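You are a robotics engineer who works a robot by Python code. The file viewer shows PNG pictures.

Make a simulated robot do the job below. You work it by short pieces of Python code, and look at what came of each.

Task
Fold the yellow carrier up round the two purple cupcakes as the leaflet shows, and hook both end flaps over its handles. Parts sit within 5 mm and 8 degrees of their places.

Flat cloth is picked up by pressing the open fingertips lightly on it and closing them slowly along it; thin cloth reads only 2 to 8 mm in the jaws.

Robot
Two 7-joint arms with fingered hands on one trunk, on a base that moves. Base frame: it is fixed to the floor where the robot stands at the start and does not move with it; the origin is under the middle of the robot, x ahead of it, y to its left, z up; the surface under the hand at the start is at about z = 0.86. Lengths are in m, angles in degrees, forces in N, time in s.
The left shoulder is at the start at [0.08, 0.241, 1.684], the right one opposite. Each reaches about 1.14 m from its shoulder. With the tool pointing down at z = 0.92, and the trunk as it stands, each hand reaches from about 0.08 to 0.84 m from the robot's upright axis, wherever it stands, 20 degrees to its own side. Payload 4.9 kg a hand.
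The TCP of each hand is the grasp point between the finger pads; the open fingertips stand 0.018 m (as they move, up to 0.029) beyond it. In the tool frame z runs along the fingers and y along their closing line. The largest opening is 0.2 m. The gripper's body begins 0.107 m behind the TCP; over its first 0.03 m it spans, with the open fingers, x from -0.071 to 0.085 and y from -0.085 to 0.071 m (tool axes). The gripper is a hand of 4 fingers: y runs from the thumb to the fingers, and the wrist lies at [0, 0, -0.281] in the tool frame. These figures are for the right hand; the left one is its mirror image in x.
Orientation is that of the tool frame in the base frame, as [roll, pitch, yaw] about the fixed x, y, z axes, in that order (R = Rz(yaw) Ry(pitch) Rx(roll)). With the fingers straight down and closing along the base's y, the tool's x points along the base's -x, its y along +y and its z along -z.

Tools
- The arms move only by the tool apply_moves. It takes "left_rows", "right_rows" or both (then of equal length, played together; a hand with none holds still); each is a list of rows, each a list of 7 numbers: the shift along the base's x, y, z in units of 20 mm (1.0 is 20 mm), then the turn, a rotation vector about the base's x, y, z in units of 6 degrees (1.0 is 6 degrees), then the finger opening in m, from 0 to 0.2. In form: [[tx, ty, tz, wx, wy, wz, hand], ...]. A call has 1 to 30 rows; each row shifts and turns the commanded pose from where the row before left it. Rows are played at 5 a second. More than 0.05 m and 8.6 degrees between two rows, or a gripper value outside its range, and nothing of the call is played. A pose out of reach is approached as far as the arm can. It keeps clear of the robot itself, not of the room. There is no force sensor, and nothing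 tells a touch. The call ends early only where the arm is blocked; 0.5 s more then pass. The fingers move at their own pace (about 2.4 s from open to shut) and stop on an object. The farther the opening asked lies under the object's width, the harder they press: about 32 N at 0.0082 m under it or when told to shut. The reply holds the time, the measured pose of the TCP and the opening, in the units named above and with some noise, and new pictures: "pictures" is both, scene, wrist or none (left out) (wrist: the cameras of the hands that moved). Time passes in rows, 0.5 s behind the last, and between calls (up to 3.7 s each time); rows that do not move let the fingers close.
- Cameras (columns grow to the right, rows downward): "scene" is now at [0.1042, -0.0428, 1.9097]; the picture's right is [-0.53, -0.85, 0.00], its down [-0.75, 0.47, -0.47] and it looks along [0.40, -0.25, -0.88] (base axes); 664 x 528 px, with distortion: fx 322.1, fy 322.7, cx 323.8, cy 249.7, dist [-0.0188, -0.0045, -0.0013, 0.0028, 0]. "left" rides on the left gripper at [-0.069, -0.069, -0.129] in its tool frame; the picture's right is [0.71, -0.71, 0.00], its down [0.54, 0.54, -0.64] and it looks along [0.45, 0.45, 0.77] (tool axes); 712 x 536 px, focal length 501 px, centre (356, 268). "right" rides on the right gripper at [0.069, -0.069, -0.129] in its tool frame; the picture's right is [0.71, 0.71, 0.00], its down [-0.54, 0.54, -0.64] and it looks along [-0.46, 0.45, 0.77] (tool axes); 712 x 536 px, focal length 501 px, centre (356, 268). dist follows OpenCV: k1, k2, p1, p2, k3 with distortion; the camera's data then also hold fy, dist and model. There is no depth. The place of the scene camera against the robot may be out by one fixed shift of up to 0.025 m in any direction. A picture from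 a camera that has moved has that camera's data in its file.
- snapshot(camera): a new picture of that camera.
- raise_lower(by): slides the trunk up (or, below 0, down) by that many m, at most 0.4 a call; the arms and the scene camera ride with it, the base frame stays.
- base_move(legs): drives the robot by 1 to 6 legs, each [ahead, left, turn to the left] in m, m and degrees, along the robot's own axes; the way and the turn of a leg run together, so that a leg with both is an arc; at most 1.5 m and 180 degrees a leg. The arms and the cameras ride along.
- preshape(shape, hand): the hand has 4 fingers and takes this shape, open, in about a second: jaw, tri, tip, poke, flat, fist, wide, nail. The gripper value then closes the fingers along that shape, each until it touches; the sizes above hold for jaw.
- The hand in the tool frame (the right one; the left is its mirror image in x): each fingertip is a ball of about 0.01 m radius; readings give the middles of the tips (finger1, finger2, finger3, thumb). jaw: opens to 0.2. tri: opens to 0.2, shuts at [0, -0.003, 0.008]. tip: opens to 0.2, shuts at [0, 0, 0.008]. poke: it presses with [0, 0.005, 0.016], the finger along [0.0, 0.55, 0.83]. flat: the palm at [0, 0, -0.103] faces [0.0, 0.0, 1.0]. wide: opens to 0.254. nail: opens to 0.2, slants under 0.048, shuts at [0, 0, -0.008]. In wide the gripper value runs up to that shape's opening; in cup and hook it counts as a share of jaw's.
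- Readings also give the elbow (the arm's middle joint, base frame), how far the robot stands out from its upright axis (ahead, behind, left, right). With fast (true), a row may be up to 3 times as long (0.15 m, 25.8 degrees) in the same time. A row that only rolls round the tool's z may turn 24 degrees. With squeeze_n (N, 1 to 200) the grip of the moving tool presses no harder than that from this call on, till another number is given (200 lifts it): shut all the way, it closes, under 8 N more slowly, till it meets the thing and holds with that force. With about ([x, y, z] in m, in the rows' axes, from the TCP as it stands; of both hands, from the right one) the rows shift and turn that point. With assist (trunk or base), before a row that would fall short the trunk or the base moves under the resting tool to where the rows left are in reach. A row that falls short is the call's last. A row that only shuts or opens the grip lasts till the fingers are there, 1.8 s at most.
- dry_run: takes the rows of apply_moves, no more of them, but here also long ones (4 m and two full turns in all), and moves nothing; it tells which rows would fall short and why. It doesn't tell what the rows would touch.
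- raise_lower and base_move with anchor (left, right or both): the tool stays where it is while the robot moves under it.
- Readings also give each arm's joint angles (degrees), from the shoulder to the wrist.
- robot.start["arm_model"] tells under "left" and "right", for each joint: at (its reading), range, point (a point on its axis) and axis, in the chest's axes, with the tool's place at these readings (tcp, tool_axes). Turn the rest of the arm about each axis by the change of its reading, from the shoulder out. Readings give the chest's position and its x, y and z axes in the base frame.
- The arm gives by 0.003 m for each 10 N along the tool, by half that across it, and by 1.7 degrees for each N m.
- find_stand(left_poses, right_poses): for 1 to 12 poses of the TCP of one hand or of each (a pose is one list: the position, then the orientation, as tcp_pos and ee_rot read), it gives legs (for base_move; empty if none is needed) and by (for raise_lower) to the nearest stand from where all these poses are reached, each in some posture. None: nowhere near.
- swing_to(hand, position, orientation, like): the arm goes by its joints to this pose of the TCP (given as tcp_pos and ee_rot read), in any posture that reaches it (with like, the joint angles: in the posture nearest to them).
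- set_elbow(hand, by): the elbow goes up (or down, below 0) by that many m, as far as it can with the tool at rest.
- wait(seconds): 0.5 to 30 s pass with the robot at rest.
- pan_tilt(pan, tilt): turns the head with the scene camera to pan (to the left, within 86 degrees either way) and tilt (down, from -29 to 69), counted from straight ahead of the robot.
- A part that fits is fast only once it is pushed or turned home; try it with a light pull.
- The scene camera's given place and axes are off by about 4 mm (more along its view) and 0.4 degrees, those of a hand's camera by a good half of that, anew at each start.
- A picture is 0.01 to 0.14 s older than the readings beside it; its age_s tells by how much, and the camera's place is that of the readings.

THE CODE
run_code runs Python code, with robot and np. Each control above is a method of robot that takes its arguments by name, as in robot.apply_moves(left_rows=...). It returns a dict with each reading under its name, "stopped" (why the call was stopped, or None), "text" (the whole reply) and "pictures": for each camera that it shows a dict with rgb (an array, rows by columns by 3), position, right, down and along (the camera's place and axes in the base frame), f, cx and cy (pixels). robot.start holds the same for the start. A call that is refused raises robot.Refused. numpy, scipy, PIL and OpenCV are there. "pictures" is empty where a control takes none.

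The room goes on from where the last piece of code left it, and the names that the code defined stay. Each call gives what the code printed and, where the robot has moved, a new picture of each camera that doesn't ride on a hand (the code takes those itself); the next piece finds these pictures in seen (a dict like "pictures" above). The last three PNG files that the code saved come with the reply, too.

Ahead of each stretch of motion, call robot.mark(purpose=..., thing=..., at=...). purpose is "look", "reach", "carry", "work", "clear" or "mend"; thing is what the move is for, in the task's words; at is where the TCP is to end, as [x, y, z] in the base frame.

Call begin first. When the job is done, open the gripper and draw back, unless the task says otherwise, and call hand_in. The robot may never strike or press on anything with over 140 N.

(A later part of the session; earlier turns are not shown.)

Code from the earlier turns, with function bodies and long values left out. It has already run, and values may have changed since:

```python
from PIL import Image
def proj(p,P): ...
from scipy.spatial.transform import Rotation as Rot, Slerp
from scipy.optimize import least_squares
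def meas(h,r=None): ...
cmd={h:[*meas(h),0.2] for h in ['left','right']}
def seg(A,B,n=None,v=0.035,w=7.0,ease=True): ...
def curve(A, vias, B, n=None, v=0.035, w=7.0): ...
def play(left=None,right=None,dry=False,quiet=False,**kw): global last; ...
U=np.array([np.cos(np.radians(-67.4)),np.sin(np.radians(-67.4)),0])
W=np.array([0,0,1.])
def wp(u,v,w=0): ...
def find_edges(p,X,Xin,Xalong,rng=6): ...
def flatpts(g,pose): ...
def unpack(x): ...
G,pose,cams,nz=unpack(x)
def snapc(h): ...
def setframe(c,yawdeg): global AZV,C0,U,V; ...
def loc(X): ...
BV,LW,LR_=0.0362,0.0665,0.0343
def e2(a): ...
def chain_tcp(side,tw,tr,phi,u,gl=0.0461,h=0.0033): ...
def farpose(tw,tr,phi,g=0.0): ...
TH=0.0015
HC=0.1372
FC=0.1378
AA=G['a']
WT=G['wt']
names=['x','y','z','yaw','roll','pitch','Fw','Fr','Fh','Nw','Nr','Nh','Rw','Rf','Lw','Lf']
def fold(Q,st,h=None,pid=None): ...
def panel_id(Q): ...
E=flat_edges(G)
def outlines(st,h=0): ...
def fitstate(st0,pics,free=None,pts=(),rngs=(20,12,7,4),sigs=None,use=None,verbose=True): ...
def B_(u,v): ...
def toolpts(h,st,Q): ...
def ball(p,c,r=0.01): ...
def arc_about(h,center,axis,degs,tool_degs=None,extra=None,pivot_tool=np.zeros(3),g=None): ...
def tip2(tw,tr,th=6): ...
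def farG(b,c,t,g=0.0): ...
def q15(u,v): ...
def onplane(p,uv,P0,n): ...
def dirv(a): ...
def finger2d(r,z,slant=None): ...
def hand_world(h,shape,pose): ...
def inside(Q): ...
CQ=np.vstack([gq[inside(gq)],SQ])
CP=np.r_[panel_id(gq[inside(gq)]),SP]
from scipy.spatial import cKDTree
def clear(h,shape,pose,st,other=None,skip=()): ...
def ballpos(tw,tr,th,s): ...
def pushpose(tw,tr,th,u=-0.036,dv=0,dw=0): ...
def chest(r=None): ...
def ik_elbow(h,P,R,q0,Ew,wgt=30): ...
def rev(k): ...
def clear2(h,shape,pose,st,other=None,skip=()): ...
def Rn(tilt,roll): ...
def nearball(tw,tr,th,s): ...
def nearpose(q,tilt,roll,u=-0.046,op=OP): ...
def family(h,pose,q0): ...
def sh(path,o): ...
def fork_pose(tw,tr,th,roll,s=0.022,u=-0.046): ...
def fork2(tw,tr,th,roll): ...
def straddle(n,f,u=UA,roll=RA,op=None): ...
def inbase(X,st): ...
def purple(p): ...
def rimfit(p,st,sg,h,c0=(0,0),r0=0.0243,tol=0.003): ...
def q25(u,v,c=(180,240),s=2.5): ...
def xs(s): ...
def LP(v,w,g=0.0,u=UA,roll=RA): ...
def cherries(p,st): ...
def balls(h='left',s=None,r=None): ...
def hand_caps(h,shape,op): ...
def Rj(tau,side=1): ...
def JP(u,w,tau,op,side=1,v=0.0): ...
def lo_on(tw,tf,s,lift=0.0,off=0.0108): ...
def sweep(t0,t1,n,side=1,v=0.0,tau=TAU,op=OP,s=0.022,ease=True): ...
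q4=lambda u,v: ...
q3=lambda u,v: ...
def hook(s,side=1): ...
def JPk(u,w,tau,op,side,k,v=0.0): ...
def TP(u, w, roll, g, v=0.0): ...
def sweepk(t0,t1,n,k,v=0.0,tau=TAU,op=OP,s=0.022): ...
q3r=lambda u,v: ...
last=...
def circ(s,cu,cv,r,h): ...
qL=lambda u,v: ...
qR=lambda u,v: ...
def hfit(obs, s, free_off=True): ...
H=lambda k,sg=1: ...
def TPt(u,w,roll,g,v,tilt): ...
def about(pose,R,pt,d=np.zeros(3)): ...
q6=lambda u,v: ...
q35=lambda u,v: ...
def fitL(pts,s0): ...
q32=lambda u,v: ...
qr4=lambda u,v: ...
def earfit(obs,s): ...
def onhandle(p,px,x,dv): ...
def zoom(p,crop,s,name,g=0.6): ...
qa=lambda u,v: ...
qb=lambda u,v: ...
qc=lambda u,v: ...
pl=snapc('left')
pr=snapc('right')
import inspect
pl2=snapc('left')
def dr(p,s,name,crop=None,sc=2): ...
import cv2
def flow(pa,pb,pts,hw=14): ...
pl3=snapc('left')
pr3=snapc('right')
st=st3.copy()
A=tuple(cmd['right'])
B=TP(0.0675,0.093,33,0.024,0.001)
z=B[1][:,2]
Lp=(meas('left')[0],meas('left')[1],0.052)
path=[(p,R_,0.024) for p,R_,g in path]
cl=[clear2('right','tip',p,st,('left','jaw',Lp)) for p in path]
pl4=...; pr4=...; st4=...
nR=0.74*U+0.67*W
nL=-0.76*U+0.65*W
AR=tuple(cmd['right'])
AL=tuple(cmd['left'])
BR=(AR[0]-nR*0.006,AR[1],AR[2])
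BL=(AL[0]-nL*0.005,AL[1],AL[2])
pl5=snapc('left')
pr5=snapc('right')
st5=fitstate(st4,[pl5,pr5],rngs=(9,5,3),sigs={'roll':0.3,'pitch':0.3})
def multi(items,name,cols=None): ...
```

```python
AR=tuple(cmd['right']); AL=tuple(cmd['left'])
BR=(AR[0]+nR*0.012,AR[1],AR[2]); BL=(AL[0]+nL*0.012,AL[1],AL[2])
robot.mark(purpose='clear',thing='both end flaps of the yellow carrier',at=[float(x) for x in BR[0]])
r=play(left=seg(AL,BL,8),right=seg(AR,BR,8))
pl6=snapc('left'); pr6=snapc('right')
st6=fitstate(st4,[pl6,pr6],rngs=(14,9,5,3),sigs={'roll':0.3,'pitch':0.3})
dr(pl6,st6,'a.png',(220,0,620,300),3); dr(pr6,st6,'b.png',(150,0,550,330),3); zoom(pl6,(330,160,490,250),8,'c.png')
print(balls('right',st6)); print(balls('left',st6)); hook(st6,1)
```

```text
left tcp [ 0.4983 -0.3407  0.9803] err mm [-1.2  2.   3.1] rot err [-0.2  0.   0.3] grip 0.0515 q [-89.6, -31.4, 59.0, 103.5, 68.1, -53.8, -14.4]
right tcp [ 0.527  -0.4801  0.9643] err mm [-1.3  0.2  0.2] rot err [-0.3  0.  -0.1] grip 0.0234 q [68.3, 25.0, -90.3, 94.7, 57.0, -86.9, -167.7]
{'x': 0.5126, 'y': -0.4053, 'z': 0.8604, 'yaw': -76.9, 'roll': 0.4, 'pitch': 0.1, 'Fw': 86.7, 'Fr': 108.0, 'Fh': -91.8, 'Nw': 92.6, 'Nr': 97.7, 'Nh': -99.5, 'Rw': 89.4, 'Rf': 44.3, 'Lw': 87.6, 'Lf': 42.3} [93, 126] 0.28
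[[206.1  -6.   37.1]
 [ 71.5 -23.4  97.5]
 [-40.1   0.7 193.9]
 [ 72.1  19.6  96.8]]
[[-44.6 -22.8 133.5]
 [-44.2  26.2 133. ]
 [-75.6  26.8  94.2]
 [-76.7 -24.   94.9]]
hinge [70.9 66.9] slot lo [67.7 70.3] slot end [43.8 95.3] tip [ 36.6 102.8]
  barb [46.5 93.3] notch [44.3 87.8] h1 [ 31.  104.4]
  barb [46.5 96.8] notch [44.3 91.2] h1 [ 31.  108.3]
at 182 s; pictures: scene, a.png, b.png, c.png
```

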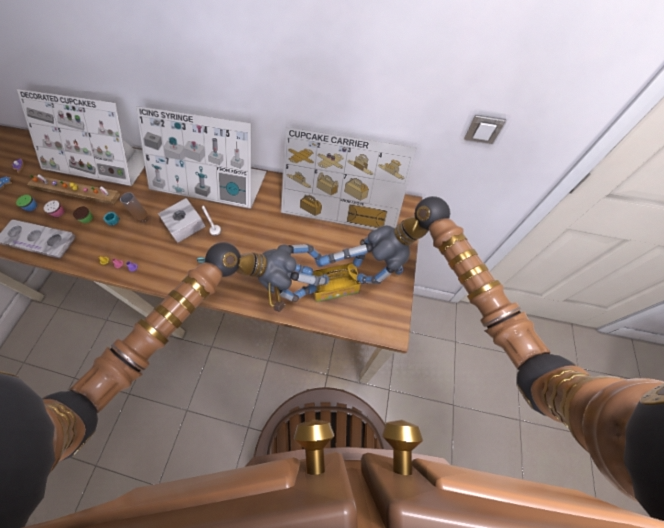

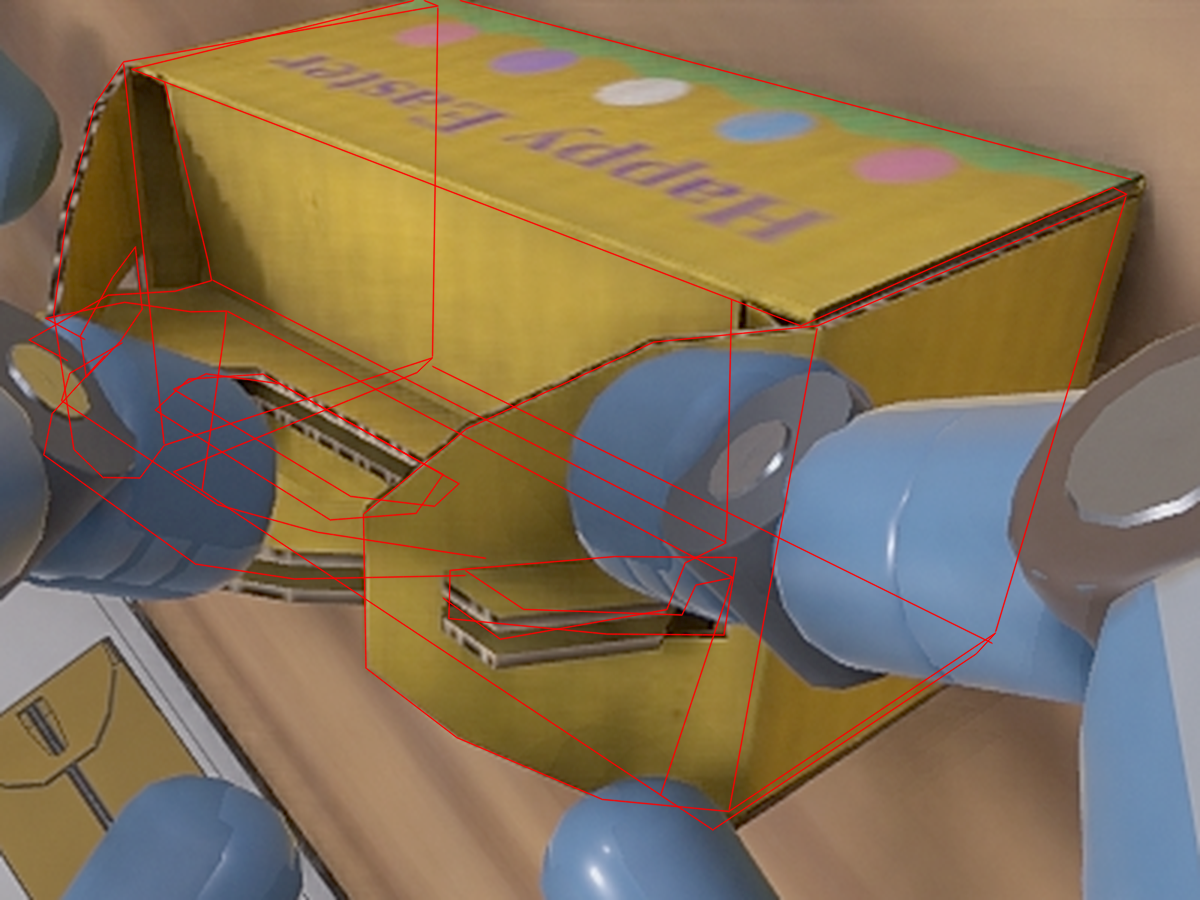

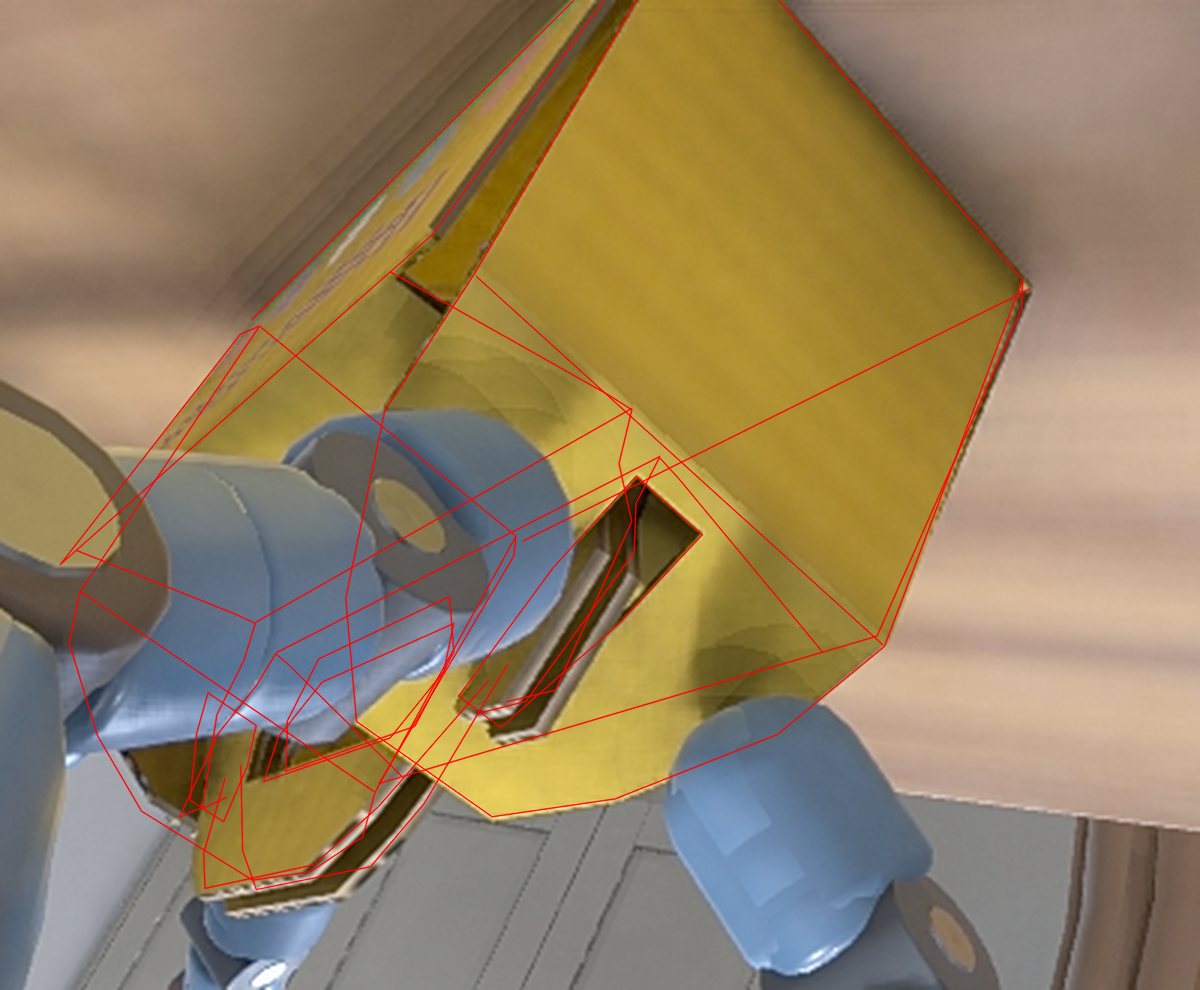

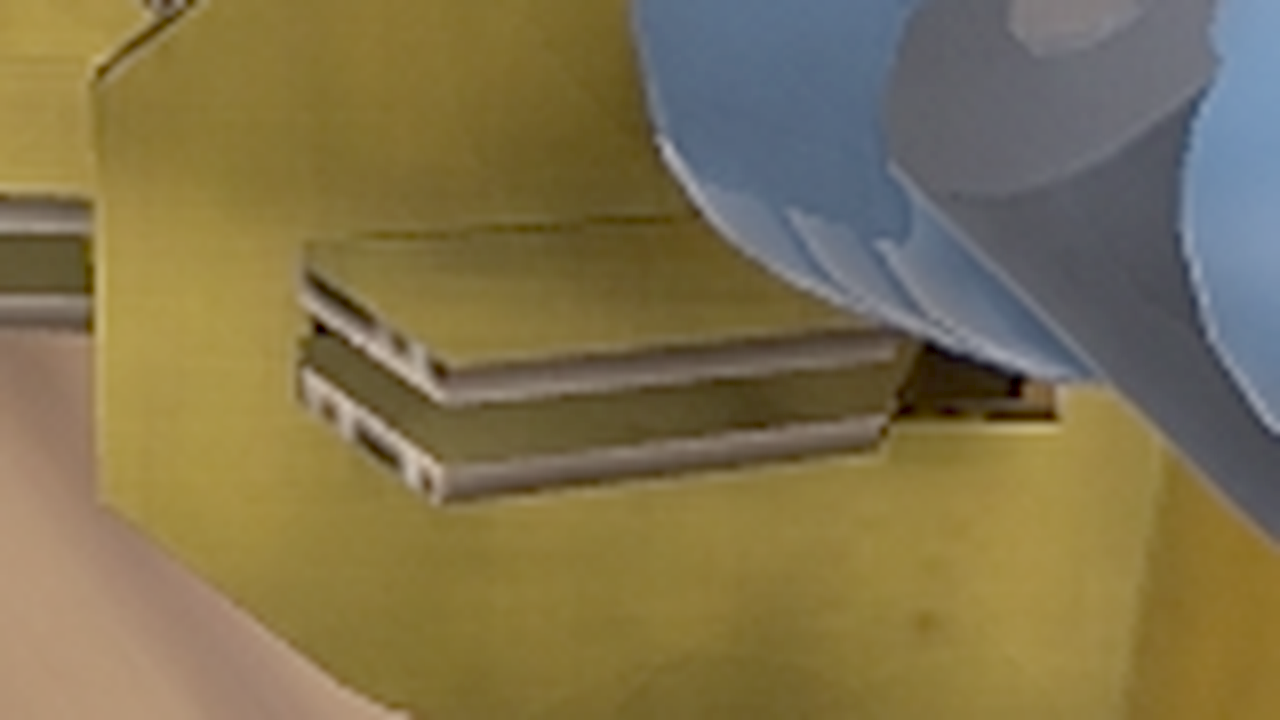

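```python
np.set_printoptions(linewidth=200)
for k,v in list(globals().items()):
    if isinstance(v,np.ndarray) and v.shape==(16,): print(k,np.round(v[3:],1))
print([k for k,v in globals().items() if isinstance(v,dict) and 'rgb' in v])
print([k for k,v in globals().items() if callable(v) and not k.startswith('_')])
print(TH,BV,WT,HC,AA,FC); print(len(E)); 
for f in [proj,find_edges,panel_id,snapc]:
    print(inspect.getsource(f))
```

```text
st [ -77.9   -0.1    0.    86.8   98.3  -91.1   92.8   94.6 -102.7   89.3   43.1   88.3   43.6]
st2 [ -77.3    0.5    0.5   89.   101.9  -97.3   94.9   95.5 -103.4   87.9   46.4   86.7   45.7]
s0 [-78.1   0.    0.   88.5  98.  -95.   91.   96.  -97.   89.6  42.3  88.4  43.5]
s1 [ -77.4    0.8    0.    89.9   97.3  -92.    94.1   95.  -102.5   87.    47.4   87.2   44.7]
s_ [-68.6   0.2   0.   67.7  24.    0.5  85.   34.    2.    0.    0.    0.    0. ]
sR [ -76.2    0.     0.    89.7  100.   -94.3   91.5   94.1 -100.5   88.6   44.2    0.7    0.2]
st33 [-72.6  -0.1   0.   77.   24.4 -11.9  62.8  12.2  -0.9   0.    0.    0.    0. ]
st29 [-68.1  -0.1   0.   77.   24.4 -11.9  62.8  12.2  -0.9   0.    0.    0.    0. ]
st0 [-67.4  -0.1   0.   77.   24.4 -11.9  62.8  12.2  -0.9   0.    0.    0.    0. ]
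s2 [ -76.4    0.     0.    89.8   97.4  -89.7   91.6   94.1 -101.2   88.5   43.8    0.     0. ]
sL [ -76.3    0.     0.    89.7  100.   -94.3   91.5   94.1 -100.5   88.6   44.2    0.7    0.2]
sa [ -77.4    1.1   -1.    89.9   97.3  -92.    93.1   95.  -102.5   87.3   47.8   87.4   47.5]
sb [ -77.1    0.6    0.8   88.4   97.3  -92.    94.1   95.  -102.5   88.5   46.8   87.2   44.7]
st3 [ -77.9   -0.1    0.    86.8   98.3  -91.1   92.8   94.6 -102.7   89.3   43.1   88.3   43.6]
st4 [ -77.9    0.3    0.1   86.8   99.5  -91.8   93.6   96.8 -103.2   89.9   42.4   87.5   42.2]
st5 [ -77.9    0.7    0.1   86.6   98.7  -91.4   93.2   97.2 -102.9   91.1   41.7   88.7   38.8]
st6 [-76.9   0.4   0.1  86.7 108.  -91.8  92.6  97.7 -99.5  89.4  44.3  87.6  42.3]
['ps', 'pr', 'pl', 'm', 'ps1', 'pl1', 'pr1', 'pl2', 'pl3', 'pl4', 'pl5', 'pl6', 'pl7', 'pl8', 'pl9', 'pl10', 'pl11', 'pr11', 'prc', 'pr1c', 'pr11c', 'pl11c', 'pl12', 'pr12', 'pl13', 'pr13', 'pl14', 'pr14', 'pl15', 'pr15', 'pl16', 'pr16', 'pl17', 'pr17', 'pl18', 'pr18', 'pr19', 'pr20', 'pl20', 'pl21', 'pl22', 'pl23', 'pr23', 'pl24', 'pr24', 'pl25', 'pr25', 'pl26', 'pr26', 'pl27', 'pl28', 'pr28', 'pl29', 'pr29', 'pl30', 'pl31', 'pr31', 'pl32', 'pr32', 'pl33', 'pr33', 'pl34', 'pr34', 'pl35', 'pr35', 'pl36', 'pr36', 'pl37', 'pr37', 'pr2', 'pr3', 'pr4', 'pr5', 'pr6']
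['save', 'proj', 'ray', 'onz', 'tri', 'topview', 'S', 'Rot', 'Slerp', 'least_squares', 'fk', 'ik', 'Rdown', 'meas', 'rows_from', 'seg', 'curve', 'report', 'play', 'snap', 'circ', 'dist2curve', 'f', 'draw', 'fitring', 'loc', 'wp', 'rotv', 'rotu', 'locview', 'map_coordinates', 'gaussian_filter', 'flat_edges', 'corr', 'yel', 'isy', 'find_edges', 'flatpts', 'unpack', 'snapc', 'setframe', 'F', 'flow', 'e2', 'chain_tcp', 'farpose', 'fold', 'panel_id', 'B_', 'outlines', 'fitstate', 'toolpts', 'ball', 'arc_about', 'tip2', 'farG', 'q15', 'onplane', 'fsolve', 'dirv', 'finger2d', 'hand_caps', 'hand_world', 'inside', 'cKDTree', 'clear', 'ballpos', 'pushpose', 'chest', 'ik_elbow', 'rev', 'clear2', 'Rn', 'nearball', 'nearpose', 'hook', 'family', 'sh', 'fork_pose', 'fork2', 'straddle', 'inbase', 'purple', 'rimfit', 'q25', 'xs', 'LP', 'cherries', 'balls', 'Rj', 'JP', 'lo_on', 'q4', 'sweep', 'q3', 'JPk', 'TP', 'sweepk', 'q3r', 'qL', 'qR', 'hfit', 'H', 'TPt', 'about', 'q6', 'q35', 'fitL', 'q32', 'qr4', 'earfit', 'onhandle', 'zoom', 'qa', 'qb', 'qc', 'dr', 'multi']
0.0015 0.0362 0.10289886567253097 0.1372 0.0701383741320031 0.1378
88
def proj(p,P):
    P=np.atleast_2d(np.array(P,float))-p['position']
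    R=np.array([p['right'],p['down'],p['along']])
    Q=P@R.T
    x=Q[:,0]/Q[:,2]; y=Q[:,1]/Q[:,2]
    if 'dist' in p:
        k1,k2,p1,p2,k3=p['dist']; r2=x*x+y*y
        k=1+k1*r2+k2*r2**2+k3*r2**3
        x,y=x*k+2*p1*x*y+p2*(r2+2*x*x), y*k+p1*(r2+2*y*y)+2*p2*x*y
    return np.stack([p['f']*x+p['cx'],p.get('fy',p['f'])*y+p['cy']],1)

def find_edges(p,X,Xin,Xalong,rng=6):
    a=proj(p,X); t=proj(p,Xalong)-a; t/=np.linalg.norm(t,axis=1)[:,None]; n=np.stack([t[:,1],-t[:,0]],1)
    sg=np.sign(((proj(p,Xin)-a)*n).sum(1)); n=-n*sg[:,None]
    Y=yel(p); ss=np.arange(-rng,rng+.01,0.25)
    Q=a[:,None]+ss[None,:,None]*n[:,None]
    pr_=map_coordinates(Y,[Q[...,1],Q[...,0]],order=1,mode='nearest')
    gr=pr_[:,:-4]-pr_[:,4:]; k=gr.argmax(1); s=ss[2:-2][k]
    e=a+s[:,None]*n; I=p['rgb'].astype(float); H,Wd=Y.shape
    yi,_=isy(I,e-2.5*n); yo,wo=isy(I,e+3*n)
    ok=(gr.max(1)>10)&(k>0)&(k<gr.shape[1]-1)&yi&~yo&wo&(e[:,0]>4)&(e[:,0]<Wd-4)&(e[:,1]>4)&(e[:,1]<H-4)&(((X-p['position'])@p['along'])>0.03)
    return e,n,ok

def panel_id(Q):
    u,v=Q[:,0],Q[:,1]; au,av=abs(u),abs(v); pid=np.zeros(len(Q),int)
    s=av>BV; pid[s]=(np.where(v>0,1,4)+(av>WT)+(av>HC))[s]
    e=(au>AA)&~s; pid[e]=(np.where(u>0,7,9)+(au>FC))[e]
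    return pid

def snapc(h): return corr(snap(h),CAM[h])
at 182 s; pictures: none, as the robot has not moved
```

```python
s0=st6.copy(); s0[6:12]=st4[6:12]
st6=fitstate(s0,[pl6,pr6],rngs=(4,3),sigs={'roll':0.3,'pitch':0.3,'Fr':3,'Fh':3,'Nh':3})
print(loc(st6[:3])); hook(st6,1)
X=inbase(fold(np.array([[0,HC+0.046],[0,-HC-0.046],[0,HC-1e-5],[0,-HC+1e-5]]),st6)[0],st6); print((X*1000).round(1))
Xw=fold(np.array([[0,HC+0.046],[0,-HC-0.046]]),st6)[0]; print((loc(Xw[0])*1000).round(1),(loc(Xw[1])*1000).round(1))
A=tuple(cmd['right']); B=TP(0.002,0.106,33,0.018,0.003); z=B[1][:,2]
path=curve(A,[wp(0.066,0.002,0.132)-z*0.008,wp(0.022,0.003,0.134)-z*0.008,wp(0.024,0.003,0.110)-z*0.008],B,10)
Lp=(meas('left')[0],meas('left')[1],0.052)
cl=[clear2('right','tip',p,st6,('left','jaw',Lp)) for p in path]
print([(c['card'][0],c['hand'][0]) for c in cl])
dr(pl6,st6,'a.png',(220,0,620,300),3); dr(pr6,st6,'b.png',(150,0,550,330),3)
```

```text
{'x': 0.513, 'y': -0.4059, 'z': 0.8602, 'yaw': -76.9, 'roll': 0.6, 'pitch': 0.2, 'Fw': 86.7, 'Fr': 100.0, 'Fh': -92.6, 'Nw': 93.1, 'Nr': 97.2, 'Nh': -101.4, 'Rw': 90.2, 'Rf': 43.1, 'Lw': 87.1, 'Lf': 43.0} [87, 142] 0.41
[ 0.0003  0.0016 -0.0002]
hinge [69.9 66.9] slot lo [66.7 70.3] slot end [43.  95.5] tip [ 35.9 103. ]
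  barb [46.5 98.8] notch [44.3 93.2] h1 [ 31.  110.3]
  barb [46.5 96.9] notch [44.3 91.3] h1 [ 31.  108.3]
[[  0.    2.6 107.7]
 [  0.    0.1 105.8]
 [  0.    5.9  61.8]
 [  0.    1.1  59.8]]
[  0.7   3.1 107.6] [  0.7   0.6 105.6]
[(11, 33), (12, 36), (15, 37), (15, 35), (13, 31), (10, 23), (7, 17), (6, 14), (5, 12), (5, 11)]
at 182 s; pictures: a.png, b.png
```

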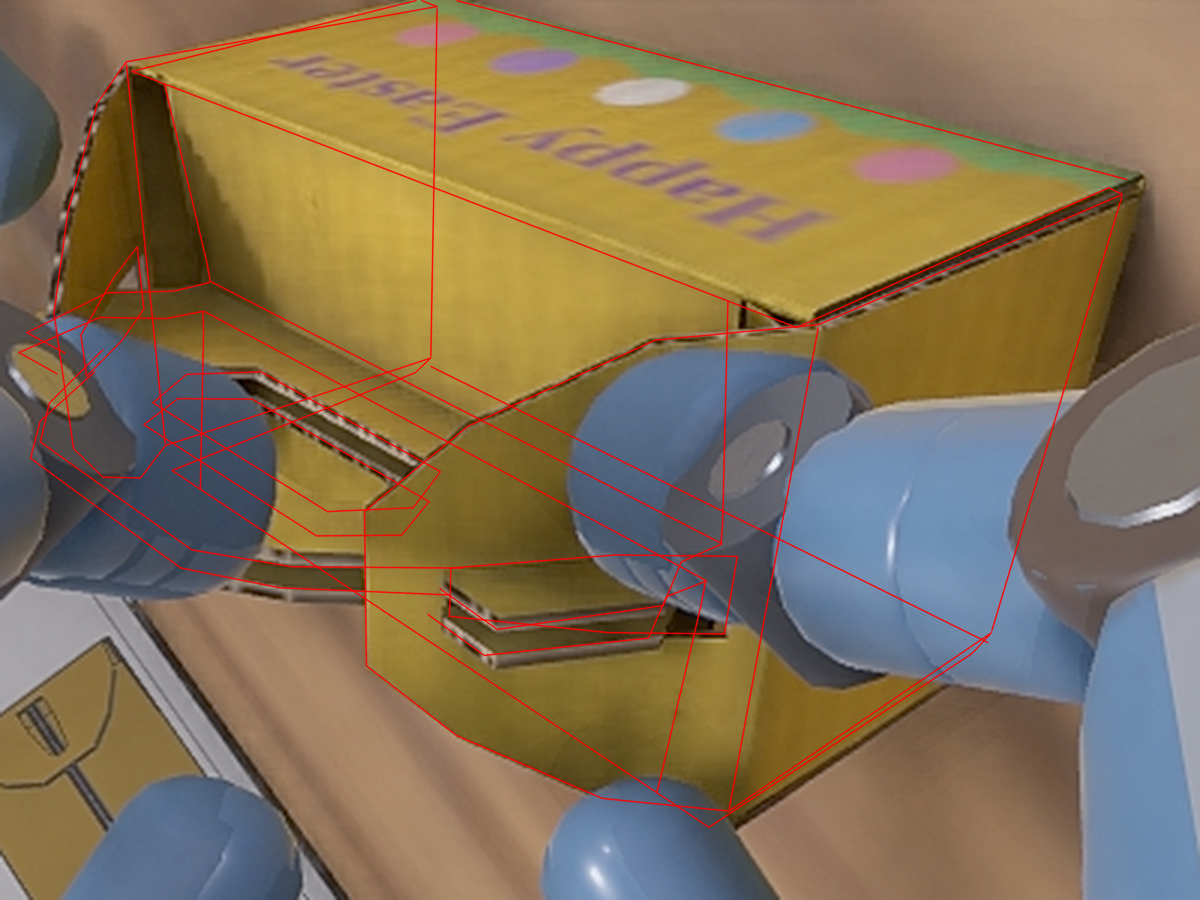

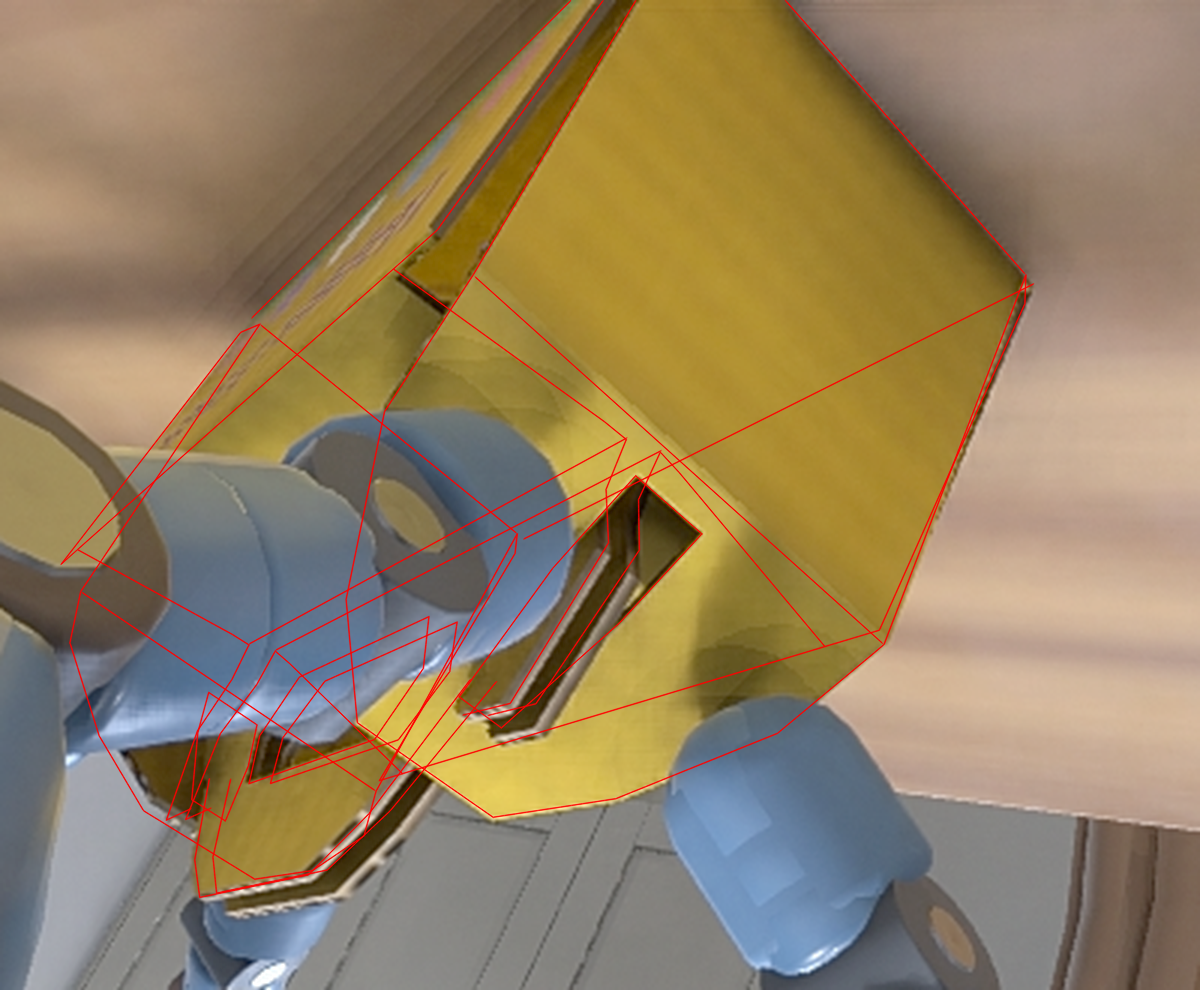

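```python
from PIL import ImageDraw
def KP(g):
    ew=g['ew']; ru=g['ru']; k={}
    for sn,su in (('R',1),('L',-1)):
        for vn,sv in (('F',1),('N',-1)):
            b=1 if sv>0 else 4; e=7 if su>0 else 9
            k['w0'+sn+vn]=(su*g['wl'],sv*BV,b); k['w1'+sn+vn]=(su*g['wl'],sv*WT,b)
            k['r0'+sn+vn]=(su*ru,sv*WT,b+1); k['r1'+sn+vn]=(su*ru,sv*HC,b+1)
            for nm in ('e1','e2','e3','h1','h2','o1','o2'): k[nm+sn+vn]=(su*g[nm+'u'],sv*g[nm+'v'],b+2)
            k['o3'+sn+vn]=(su*g['o1u'],sv*g['o3v'],b+2)
            k['b0'+sn+vn]=(su*AA,sv*ew,e); k['b1'+sn+vn]=(su*FC,sv*ew,e)
            for nm in ('f1','f2','f3','s1','s3'): k[nm+sn+vn]=(su*g[nm+'u'],sv*g[nm+'v'],e+1)
    return k
G['wl']=AA
def kp3(name,face,s,g=G,K=None):
    u,v,pid=(K or KP(g))[name]; return fold(np.array([[u,v]]),s,face*TH/2,np.array([pid]))[0][0]
def montage(p,s,lst,name,half=12,sc=10,cols=5,g=G):
    ims=[]; K=KP(g); cs={}
    for nm,face in lst:
        uv=proj(p,kp3(nm,face,s,g,K))[0]; c=np.round(uv).astype(int); cs[nm]=c
        im=Image.fromarray(p['rgb']).crop((c[0]-half,c[1]-half,c[0]+half+1,c[1]+half+1)).resize(((2*half+1)*sc,)*2,Image.LANCZOS)
        im=Image.fromarray((255*(np.array(im)/255.)**0.6).astype(np.uint8)); d=ImageDraw.Draw(im)
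        q=(uv-c+half+0.5)*sc; d.ellipse([q[0]-2,q[1]-2,q[0]+2,q[1]+2],fill=(255,0,0)); d.text((3,3),nm,fill=(0,0,255)); d.rectangle([0,0,im.width-1,im.height-1],outline=(0,0,0))
        ims.append(np.array(im))
    n=ims[0].shape[0]; rows=int(np.ceil(len(ims)/cols)); out=np.zeros((rows*n,cols*n,3),np.uint8)
    for i,a in enumerate(ims): out[(i//cols)*n:(i//cols+1)*n,(i%cols)*n:(i%cols+1)*n]=a
    Image.fromarray(out).save(name)
    def px(nm,x,y):
        i=[a for a,_ in lst].index(nm); return np.array([x-(i%cols)*n,y-(i//cols)*n])/sc-0.5-half+cs[nm]
    return px
LL=[('w0LN',-1),('w1LN',-1),('w1RN',-1),('r0RN',-1),('r1RN',-1),('r0LN',-1),('f3LN',-1),('f3LF',-1),('f2LF',-1),('f1LN',-1),('b1LN',-1),('b1LF',-1),('s3LN',-1),('s1LF',-1),('e2LN',-1),('e2LF',1),('e1LF',1),('h2LN',-1),('o1RN',-1),('b0LN',-1)]
pxL=montage(pl6,st6,LL,'a.png')
RL=[('b0RN',-1),('b1RN',-1),('b1RF',-1),('w1RF',-1),('r0RF',-1),('f1RN',-1),('f2RN',-1),('f3RN',-1),('f3RF',-1),('f1RF',-1),('s1RF',-1),('s1RN',-1),('e2RF',-1),('e2RN',1),('e1RF',-1),('e1RN',1),('h2RF',-1),('h2LF',-1),('h2LN',1),('w0LF',-1)]
pxR=montage(pr6,st6,RL,'b.png')
```

```text
at 182 s; pictures: a.png, b.png
```

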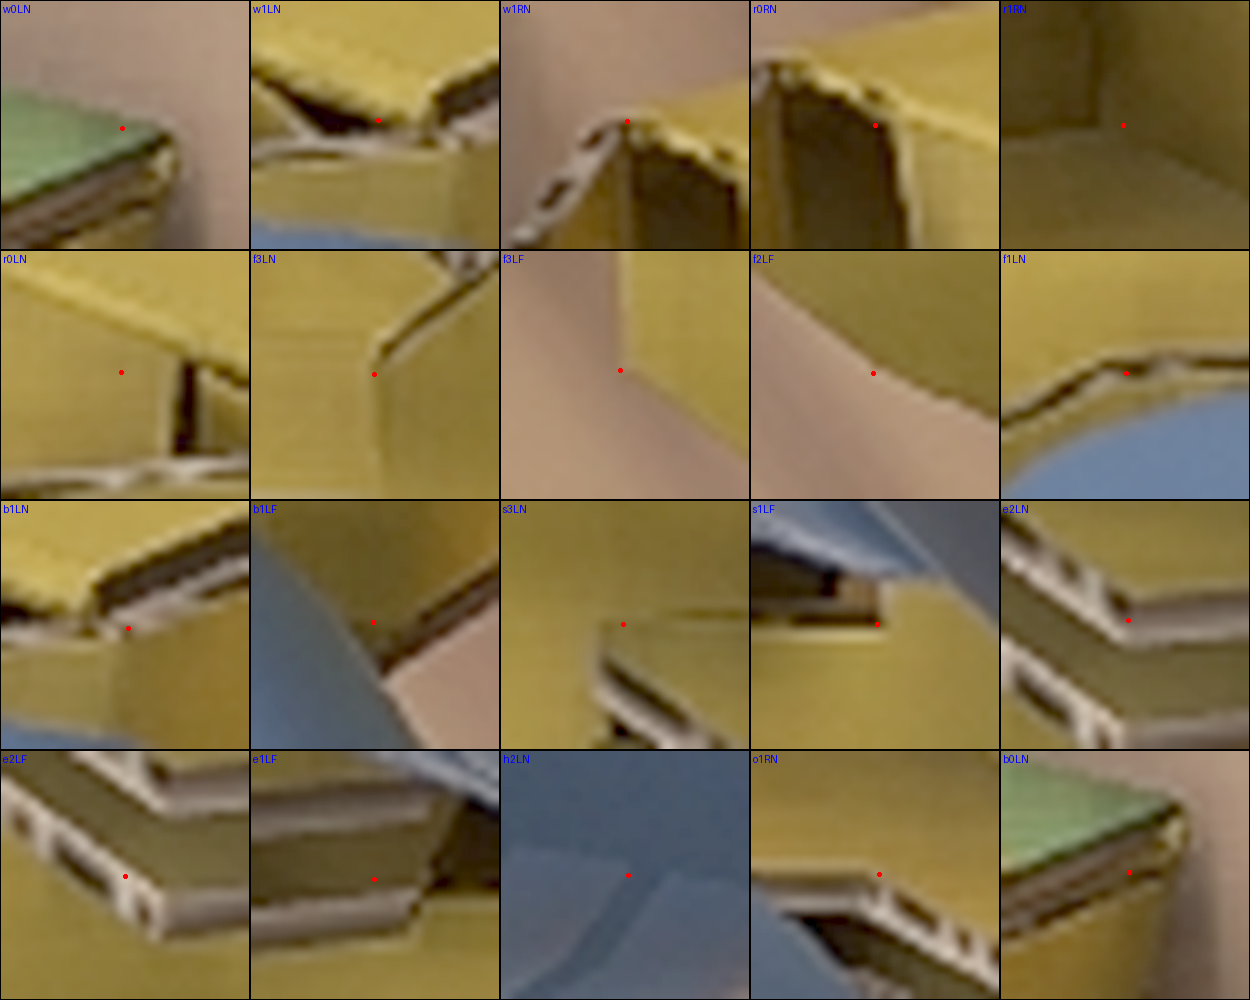

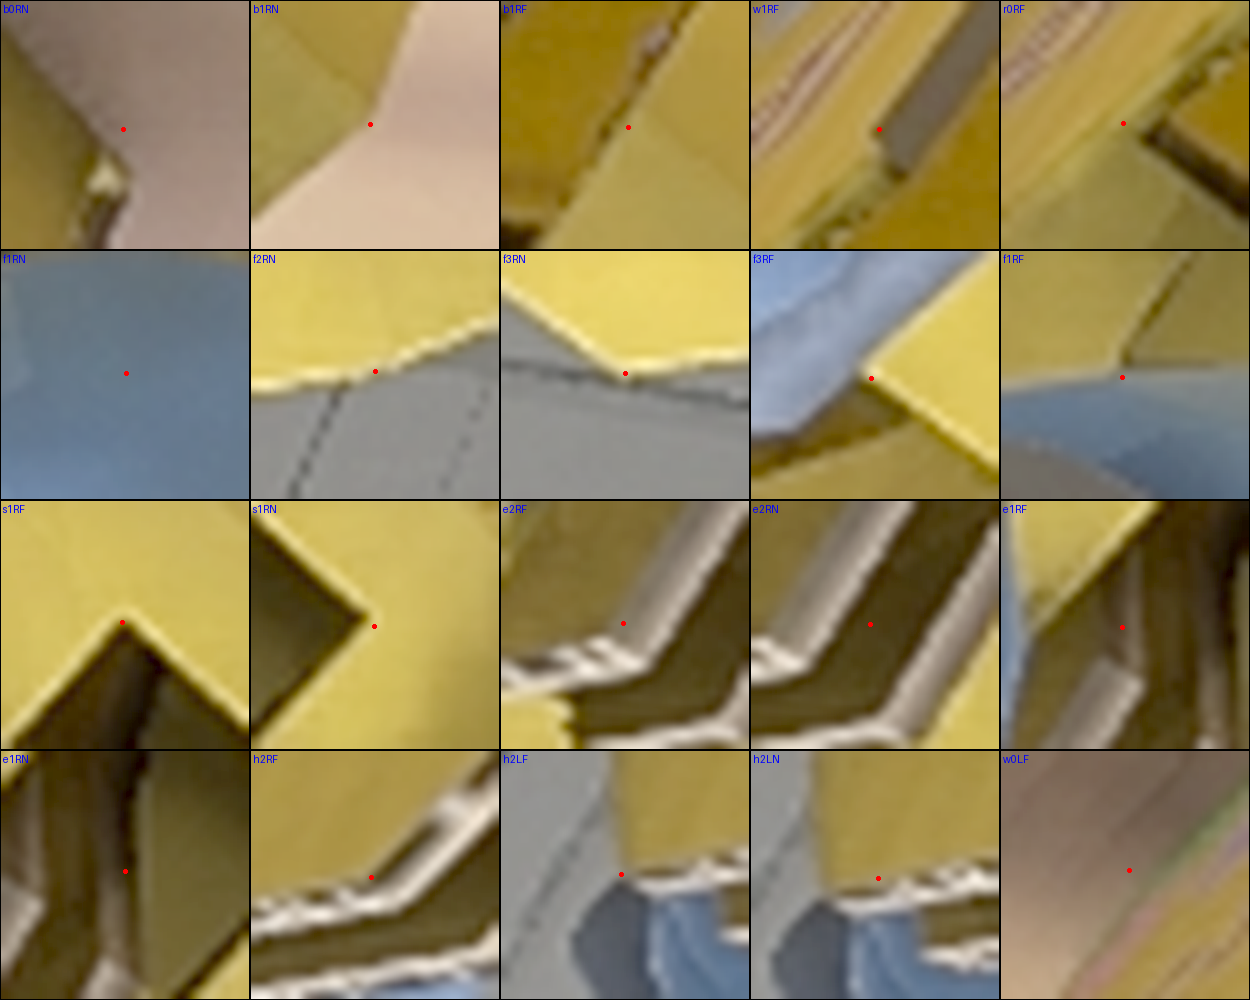

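```python
oL=[('w0LN',-1,(166,131)),('w1LN',-1,(428,100)),('w1RN',-1,(630,122)),('r0RN',-1,(890,118)),('r1RN',-1,(1100,124)),('r0LN',-1,(176,360)),('f3LN',-1,(377,370)),('f3LF',-1,(622,367)),('f1LN',-1,(1112,380)),('b1LN',-1,(112,640)),('s1LF',-1,(884,628)),('e2LN',-1,(1122,604)),('e2LF',1,(160,903)),('e1LF',1,(418,895)),('o1RN',-1,(884,872)),('b0LN',-1,(1172,868))]
oR=[('b0RN',-1,(98,158)),('b1RN',-1,(373,118)),('b1RF',-1,(618,125)),('w1RF',-1,(872,130)),('r0RF',-1,(1140,136)),('f3RN',-1,(625,379)),('f3RF',-1,(860,372)),('f1RF',-1,(1124,358)),('s1RF',-1,(124,620)),('s1RN',-1,(366,618)),('e2RF',-1,(608,636)),('e2RN',1,(880,712)),('e1RF',-1,(1105,655)),('e1RN',1,(100,958)),('h2RF',-1,(372,878)),('h2LF',-1,(630,878)),('h2LN',1,(920,945))]
OB=[(0,nm,fc,pxL(nm,*xy)) for nm,fc,xy in oL]+[(1,nm,fc,pxR(nm,*xy)) for nm,fc,xy in oR]
def camshift(p,c):
    Rr=Rot.from_rotvec(c[3:]).as_matrix(); q=dict(p); q['position']=p['position']+c[:3]
    for k in ('right','down','along'): q[k]=Rr@np.array(p[k])
    return q
def bundle(s,pics,OB,geo=(),g0=None,verbose=True,sigs=None):
    g0=dict(g0 or G); sg=np.array([0.01,0.01,0.001,3,0.2,0.2]+[10]*10,float)
    for k,v in (sigs or {}).items(): sg[names.index(k)]=v
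    s=s.copy(); s[4:6]=0; n=len(pics)
    sc=np.r_[sg,np.tile([0.0015]*3+[0.005]*3,n),[0.001]*len(geo)]
    def un(x):
        x=x*sc; g=dict(g0)
        for i,k in enumerate(geo): g[k]=g0[k]+x[16+6*n+i]
        return s+x[:16],[camshift(p,x[16+6*i:22+6*i]) for i,p in enumerate(pics)],g
    def f(x):
        s_,ps_,g=un(x); K=KP(g)
        return np.r_[np.concatenate([(proj(ps_[i],kp3(nm,fc,s_,g,K))[0]-uv)/0.7 for i,nm,fc,uv in OB]),x]
    o=least_squares(f,np.zeros(len(sc)),loss='soft_l1',f_scale=2.0)
    s_,ps_,g=un(o.x); cov=np.linalg.inv(o.jac.T@o.jac); sd=np.sqrt(np.diag(cov))*sc
    if verbose:
        print({k:(round(float(v),4 if i<3 else 1),round(float(sd[i]),4 if i<3 else 1)) for i,(k,v) in enumerate(zip(names,s_))})
        print('cams',[((o.x*sc)[16+6*i:19+6*i]*1000).round(1) for i in range(n)],{k:round((g[k]-g0[k])*1000,1) for k in geo})
        print([(nm,(r*0.7).round(1).tolist()) for (i,nm,fc,uv),r in zip(OB,o.fun[:2*len(OB)].reshape(-1,2)) if abs(r).max()>1.4],'rms',np.sqrt(np.mean(o.fun[:2*len(OB)]**2))*0.7)
        X=inbase(fold(np.array([[0,HC-1e-5],[0,-HC+1e-5],[0,HC+0.046],[0,-HC-0.046]]),s_)[0],s_)*1000
        print('crease F,N',X[0,1:].round(1),X[1,1:].round(1),'bar F,N',X[2,1:].round(1),X[3,1:].round(1),'roof sag F,N',round(s_[6]+s_[7]-180,1),round(s_[9]+s_[10]-180,1))
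    return s_,ps_,g
sA,psA,gA=bundle(st6,[pl6,pr6],OB)
sA,psA,gA=bundle(st6,[pl6,pr6],OB,geo=('wl','ru','ew','e1u','e1v','e2u','e2v','h2u','h2v','f3u','f3v','f1u','f1v','s1u','s1v','o1u','o1v'))
```

```text
{'x': (0.512, 0.0012), 'y': (-0.404, 0.0012), 'z': (0.86, 0.0008), 'yaw': (-76.7, 0.2), 'roll': (-0.1, 0.2), 'pitch': (0.0, 0.1), 'Fw': (87.2, 0.2), 'Fr': (98.7, 0.4), 'Fh': (-91.0, 0.5), 'Nw': (91.8, 0.2), 'Nr': (94.5, 0.4), 'Nh': (-100.6, 0.5), 'Rw': (89.1, 0.2), 'Rf': (42.0, 0.7), 'Lw': (89.0, 0.2), 'Lf': (42.8, 0.7)}
cams [array([-0.3,  0.1, -0.1]), array([ 0.3, -0.1,  0.8])] {}
[('r1RN', [0.6, 1.2]), ('o1RN', [-2.0, 0.2]), ('b1RN', [-1.4, 0.3]), ('b1RF', [1.2, -1.0]), ('w1RF', [0.4, 1.7]), ('r0RF', [-1.6, 0.1]), ('e1RN', [1.2, -0.3])] rms 0.6350491491791526
crease F,N [ 5.4 62.4] [-0.  62.1] bar F,N [  1.5 108.2] [ -3.4 108. ] roof sag F,N 5.9 6.3
{'x': (0.5122, 0.0012), 'y': (-0.4043, 0.0012), 'z': (0.8601, 0.0008), 'yaw': (-76.6, 0.2), 'roll': (-0.0, 0.2), 'pitch': (0.1, 0.2), 'Fw': (87.2, 0.2), 'Fr': (99.3, 0.7), 'Fh': (-91.9, 0.8), 'Nw': (91.7, 0.2), 'Nr': (95.2, 0.7), 'Nh': (-100.6, 0.7), 'Rw': (89.0, 0.3), 'Rf': (43.2, 0.9), 'Lw': (88.7, 0.3), 'Lf': (43.4, 0.7)}
cams [array([-0.5,  0. , -0.2]), array([ 0.6, -0.1,  0.6])] {'wl': np.float64(0.4), 'ru': np.float64(0.8), 'ew': np.float64(0.0), 'e1u': np.float64(-0.1), 'e1v': np.float64(0.2), 'e2u': np.float64(-0.1), 'e2v': np.float64(0.1), 'h2u': np.float64(-0.1), 'h2v': np.float64(-0.2), 'f3u': np.float64(0.1), 'f3v': np.float64(0.2), 'f1u': np.float64(-0.1), 'f1v': np.float64(0.1), 's1u': np.float64(-0.1), 's1v': np.float64(-0.2), 'o1u': np.float64(-0.1), 'o1v': np.float64(-0.7)}
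[('r0RN', [-1.1, -0.1]), ('w1RF', [0.4, 1.7]), ('e1RN', [1.3, 0.1])] rms 0.4754700708888633
crease F,N [ 5.4 62. ] [-0.2 61.8] bar F,N [  1.7 107.9] [ -3.2 107.7] roof sag F,N 6.5 6.8
at 182 s; pictures: none, as the robot has not moved
```

```python
G2=dict(gA)
def track(pa,pb,uva,guess,hw=5,sr=7,up=4):
    def patch(p,c,r):
        g=np.arange(-r*up,r*up+1)/up; X,Y=np.meshgrid(c[0]+g,c[1]+g)
        I=(p['rgb'].astype(np.float32)/255)**0.6
        return cv2.remap(I,X.astype(np.float32),Y.astype(np.float32),cv2.INTER_CUBIC,borderMode=cv2.BORDER_REPLICATE)
    T=patch(pa,uva,hw); S_=patch(pb,guess,hw+sr); m_=cv2.matchTemplate(S_,T,cv2.TM_CCOEFF_NORMED)
    j,i=np.unravel_index(m_.argmax(),m_.shape); return np.array(guess)+np.array([i,j])/up-sr,m_.max()
def trackall(OB,pa,pb,sa,sb,thr=0.85,sr=7,cams=(0,1)):
    out=[]; K=KP(G2)
    for i,nm,fc,uv in OB:
        if i not in cams: continue
        gs=proj(pb[i],kp3(nm,fc,sb,G2,K))[0]+uv-proj(pa[i],kp3(nm,fc,sa,G2,K))[0]
        if not(6<gs[0]<706 and 6<gs[1]<530): continue
        q,sc=track(pa[i],pb[i],uv,gs,sr=sr)
        if sc>thr: out.append((i,nm,fc,q))
    return out
for nm,pp in (('6',(pl6,pr6)),('5',(pl5,pr5)),('4',(pl4,pr4))):
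    o=trackall(OB,(pl6,pr6),pp,sA,sA); print(nm,len(o),[a[1] for a in OB if a[1] not in [b[1] for b in o]])
    globals()['sB'+nm]=bundle(sA,list(pp),o,g0=G2)[0]
for nm,p in (('3',pl3),('2',pl2),('0',pl)):
    o=trackall(OB,(pl6,pr6),(p,None),sA,sA,cams=(0,),thr=0.8,sr=9); print(nm,[b[1] for b in o])
    globals()['sB'+nm]=bundle(sA,[p],o,g0=G2,sigs={'Fw':2,'Fh':3,'Nh':3})[0]
```

```text
6 33 []
{'x': (0.5122, 0.0012), 'y': (-0.4043, 0.0012), 'z': (0.86, 0.0008), 'yaw': (-76.6, 0.2), 'roll': (-0.0, 0.2), 'pitch': (0.1, 0.1), 'Fw': (87.2, 0.2), 'Fr': (99.3, 0.4), 'Fh': (-91.9, 0.5), 'Nw': (91.7, 0.2), 'Nr': (95.2, 0.4), 'Nh': (-100.5, 0.4), 'Rw': (89.0, 0.2), 'Rf': (43.2, 0.7), 'Lw': (88.7, 0.2), 'Lf': (43.4, 0.6)}
cams [array([-0.6,  0. , -0.3]), array([ 0.6, -0. ,  0.5])] {}
[('r0RN', [-1.1, -0.1]), ('w1RF', [0.4, 1.7]), ('e1RN', [1.3, 0.1])] rms 0.4752639142261602
crease F,N [ 5.4 62. ] [-0.2 61.8] bar F,N [  1.7 107.9] [ -3.2 107.7] roof sag F,N 6.5 6.8
5 23 ['r1RN', 'f3LN', 'f3LF', 'f1LN', 'b1LN', 'o1RN', 'b1RF', 'f3RF', 'h2LF', 'h2LN']
{'x': (0.5121, 0.0013), 'y': (-0.4057, 0.0012), 'z': (0.8596, 0.0008), 'yaw': (-77.7, 0.2), 'roll': (-0.1, 0.2), 'pitch': (0.1, 0.2), 'Fw': (87.4, 0.2), 'Fr': (99.1, 0.4), 'Fh': (-91.4, 0.6), 'Nw': (91.6, 0.2), 'Nr': (94.9, 0.5), 'Nh': (-100.5, 0.5), 'Rw': (88.9, 0.3), 'Rf': (42.8, 0.8), 'Lw': (89.0, 0.4), 'Lf': (42.7, 7.7)}
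cams [array([-0.8,  0.7,  0.8]), array([ 0.8, -0.7,  0.3])] {}
[('r0RN', [-1.1, 0.6]), ('e2LF', [0.0, -1.1]), ('w1RF', [0.8, 1.5]), ('f1RF', [-1.7, 3.2]), ('s1RF', [0.8, -1.2]), ('e1RN', [1.2, -0.1])] rms 0.7831466039041806
crease F,N [ 5.2 62. ] [-0.2 62. ] bar F,N [  1.2 107.9] [ -3.4 107.9] roof sag F,N 6.4 6.5
4 25 ['r1RN', 'f3LF', 'f1LN', 'b1LN', 'b1RF', 'f3RF', 'f1RF', 'h2LF']
{'x': (0.5125, 0.0013), 'y': (-0.4063, 0.0012), 'z': (0.8598, 0.0008), 'yaw': (-77.9, 0.2), 'roll': (-0.0, 0.2), 'pitch': (0.1, 0.1), 'Fw': (87.1, 0.2), 'Fr': (99.5, 0.4), 'Fh': (-91.9, 0.5), 'Nw': (91.7, 0.2), 'Nr': (95.0, 0.4), 'Nh': (-100.5, 0.5), 'Rw': (88.9, 0.3), 'Rf': (43.5, 0.8), 'Lw': (88.6, 0.2), 'Lf': (43.2, 0.9)}
cams [array([-1. ,  0.5,  0.5]), array([ 1. , -0.4, -0. ])] {}
[('r0RN', [-1.0, 0.5]), ('w1RF', [1.2, 1.1]), ('r0RF', [-1.2, -0.3])] rms 0.4839306207980316
crease F,N [ 5.5 61.9] [-0.1 61.9] bar F,N [  1.7 107.7] [ -3.1 107.8] roof sag F,N 6.7 6.8
3 ['w0LN', 'w1LN', 'r0RN', 'r0LN', 'f3LN', 'f3LF', 's1LF', 'e2LN', 'e2LF', 'e1LF', 'b0LN']
{'x': (0.5135, 0.0018), 'y': (-0.4068, 0.0018), 'z': (0.8598, 0.0009), 'yaw': (-77.7, 0.3), 'roll': (0.0, 0.2), 'pitch': (0.1, 0.2), 'Fw': (87.6, 0.6), 'Fr': (99.4, 1.0), 'Fh': (-93.5, 1.4), 'Nw': (91.6, 0.3), 'Nr': (94.7, 0.8), 'Nh': (-100.3, 0.6), 'Rw': (89.0, 10.0), 'Rf': (43.2, 10.0), 'Lw': (88.7, 0.3), 'Lf': (43.0, 0.8)}
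cams [array([-0. ,  0.1,  0.7])] {}
[] rms 0.3344213531715664
crease F,N [ 5.  61.7] [-0.2 62.1] bar F,N [  2.3 107.7] [ -3.4 108. ] roof sag F,N 6.9 6.3
2 ['w0LN', 'r0RN', 's1LF', 'b0LN']
{'x': (0.5152, 0.0031), 'y': (-0.405, 0.0026), 'z': (0.8597, 0.0009), 'yaw': (-76.8, 2.4), 'roll': (0.0, 0.2), 'pitch': (0.0, 0.2), 'Fw': (87.2, 2.0), 'Fr': (99.3, 10.0), 'Fh': (-91.9, 3.0), 'Nw': (91.5, 4.7), 'Nr': (95.2, 10.0), 'Nh': (-100.6, 3.0), 'Rw': (89.0, 10.0), 'Rf': (43.2, 10.0), 'Lw': (88.2, 1.5), 'Lf': (43.8, 8.6)}
cams [array([-0.1,  0. ,  0.8])] {}
[] rms 0.10594726070411514
crease F,N [ 5.4 62. ] [-0.4 61.9] bar F,N [  1.7 107.9] [ -3.5 107.8] roof sag F,N 6.5 6.7
0 ['w0LN', 'r0RN', 's1LF', 'e2LF', 'b0LN']
{'x': (0.5154, 0.0025), 'y': (-0.4047, 0.0021), 'z': (0.8598, 0.0009), 'yaw': (-76.8, 1.7), 'roll': (0.0, 0.2), 'pitch': (0.0, 0.2), 'Fw': (87.3, 1.6), 'Fr': (100.9, 2.9), 'Fh': (-91.9, 2.8), 'Nw': (92.0, 3.3), 'Nr': (95.2, 10.0), 'Nh': (-100.6, 3.0), 'Rw': (89.0, 10.0), 'Rf': (43.2, 10.0), 'Lw': (88.2, 1.0), 'Lf': (43.0, 8.6)}
cams [array([-0.1,  0. ,  0.7])] {}
[] rms 0.10711936498497307
crease F,N [ 5.4 61. ] [ 0.2 61.6] bar F,N [  0.3 106.7] [ -2.5 107.5] roof sag F,N 8.2 7.2
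at 182 s; pictures: none, as the robot has not moved
```

```python
st=sA.copy(); setframe([st[0],st[1],st[2]],st[3])
print(balls('left',st)); print(balls('right',st))
AL=tuple(cmd['left']); Rp=(meas('right')[0],meas('right')[1],0.024)
for tau in (40,50,60):
  for u_ in (0.045,0.038,0.03):
    B=JPk(u_,0.077,tau,0.086,-1,3,0.0027)
    X,rad,idn=hand_world('left','jaw',B); 
    Cw=fold(CQ,st,0,CP)[0]; fl=np.isin(CP,[9,10]); d=cKDTree(Cw[fl]).query(X)[0]-rad-0.00075
    print(tau,u_,'flap',round(d.min()*1000),idn[d.argmin()],clear2('left','jaw',B,st,('right','tip',Rp)))
```

```text
[[-43.6 -23.4 133.7]
 [-43.   25.6 133.6]
 [-74.4  26.6  94.8]
 [-75.7 -24.1  95.1]]
[[207.1  -7.2  37.3]
 [ 72.4 -24.3  97.7]
 [-39.   -0.3 194.3]
 [ 73.3  18.6  97.3]]
40 0.045 flap -2 32 {'card': (-2, 32, 'Lflap'), 'cup': 28, 'leaf': 227, 'table': (68, 23), 'hand': (17, 50, 23)}
40 0.038 flap 1 32 {'card': (0, 33, 'Nroof'), 'cup': 27, 'leaf': 224, 'table': (68, 23), 'hand': (14, 50, 23)}
40 0.03 flap 4 31 {'card': (0, 33, 'Nroof'), 'cup': 26, 'leaf': 221, 'table': (68, 23), 'hand': (12, 50, 22)}
50 0.045 flap -2 32 {'card': (-2, 32, 'Lflap'), 'cup': 28, 'leaf': 227, 'table': (68, 23), 'hand': (27, 0, 23)}
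50 0.038 flap 1 32 {'card': (0, 33, 'Nroof'), 'cup': 27, 'leaf': 224, 'table': (68, 23), 'hand': (26, 0, 23)}
50 0.03 flap 3 31 {'card': (0, 33, 'Nroof'), 'cup': 26, 'leaf': 221, 'table': (68, 23), 'hand': (20, 50, 23)}
60 0.045 flap -2 32 {'card': (-2, 32, 'Lflap'), 'cup': 28, 'leaf': 227, 'table': (68, 23), 'hand': (32, 1, 23)}
60 0.038 flap 0 32 {'card': (0, 33, 'Nroof'), 'cup': 27, 'leaf': 224, 'table': (68, 23), 'hand': (31, 0, 23)}
60 0.03 flap 2 31 {'card': (0, 33, 'Nroof'), 'cup': 26, 'leaf': 221, 'table': (68, 23), 'hand': (29, 0, 23)}
at 182 s; pictures: none, as the robot has not moved
```

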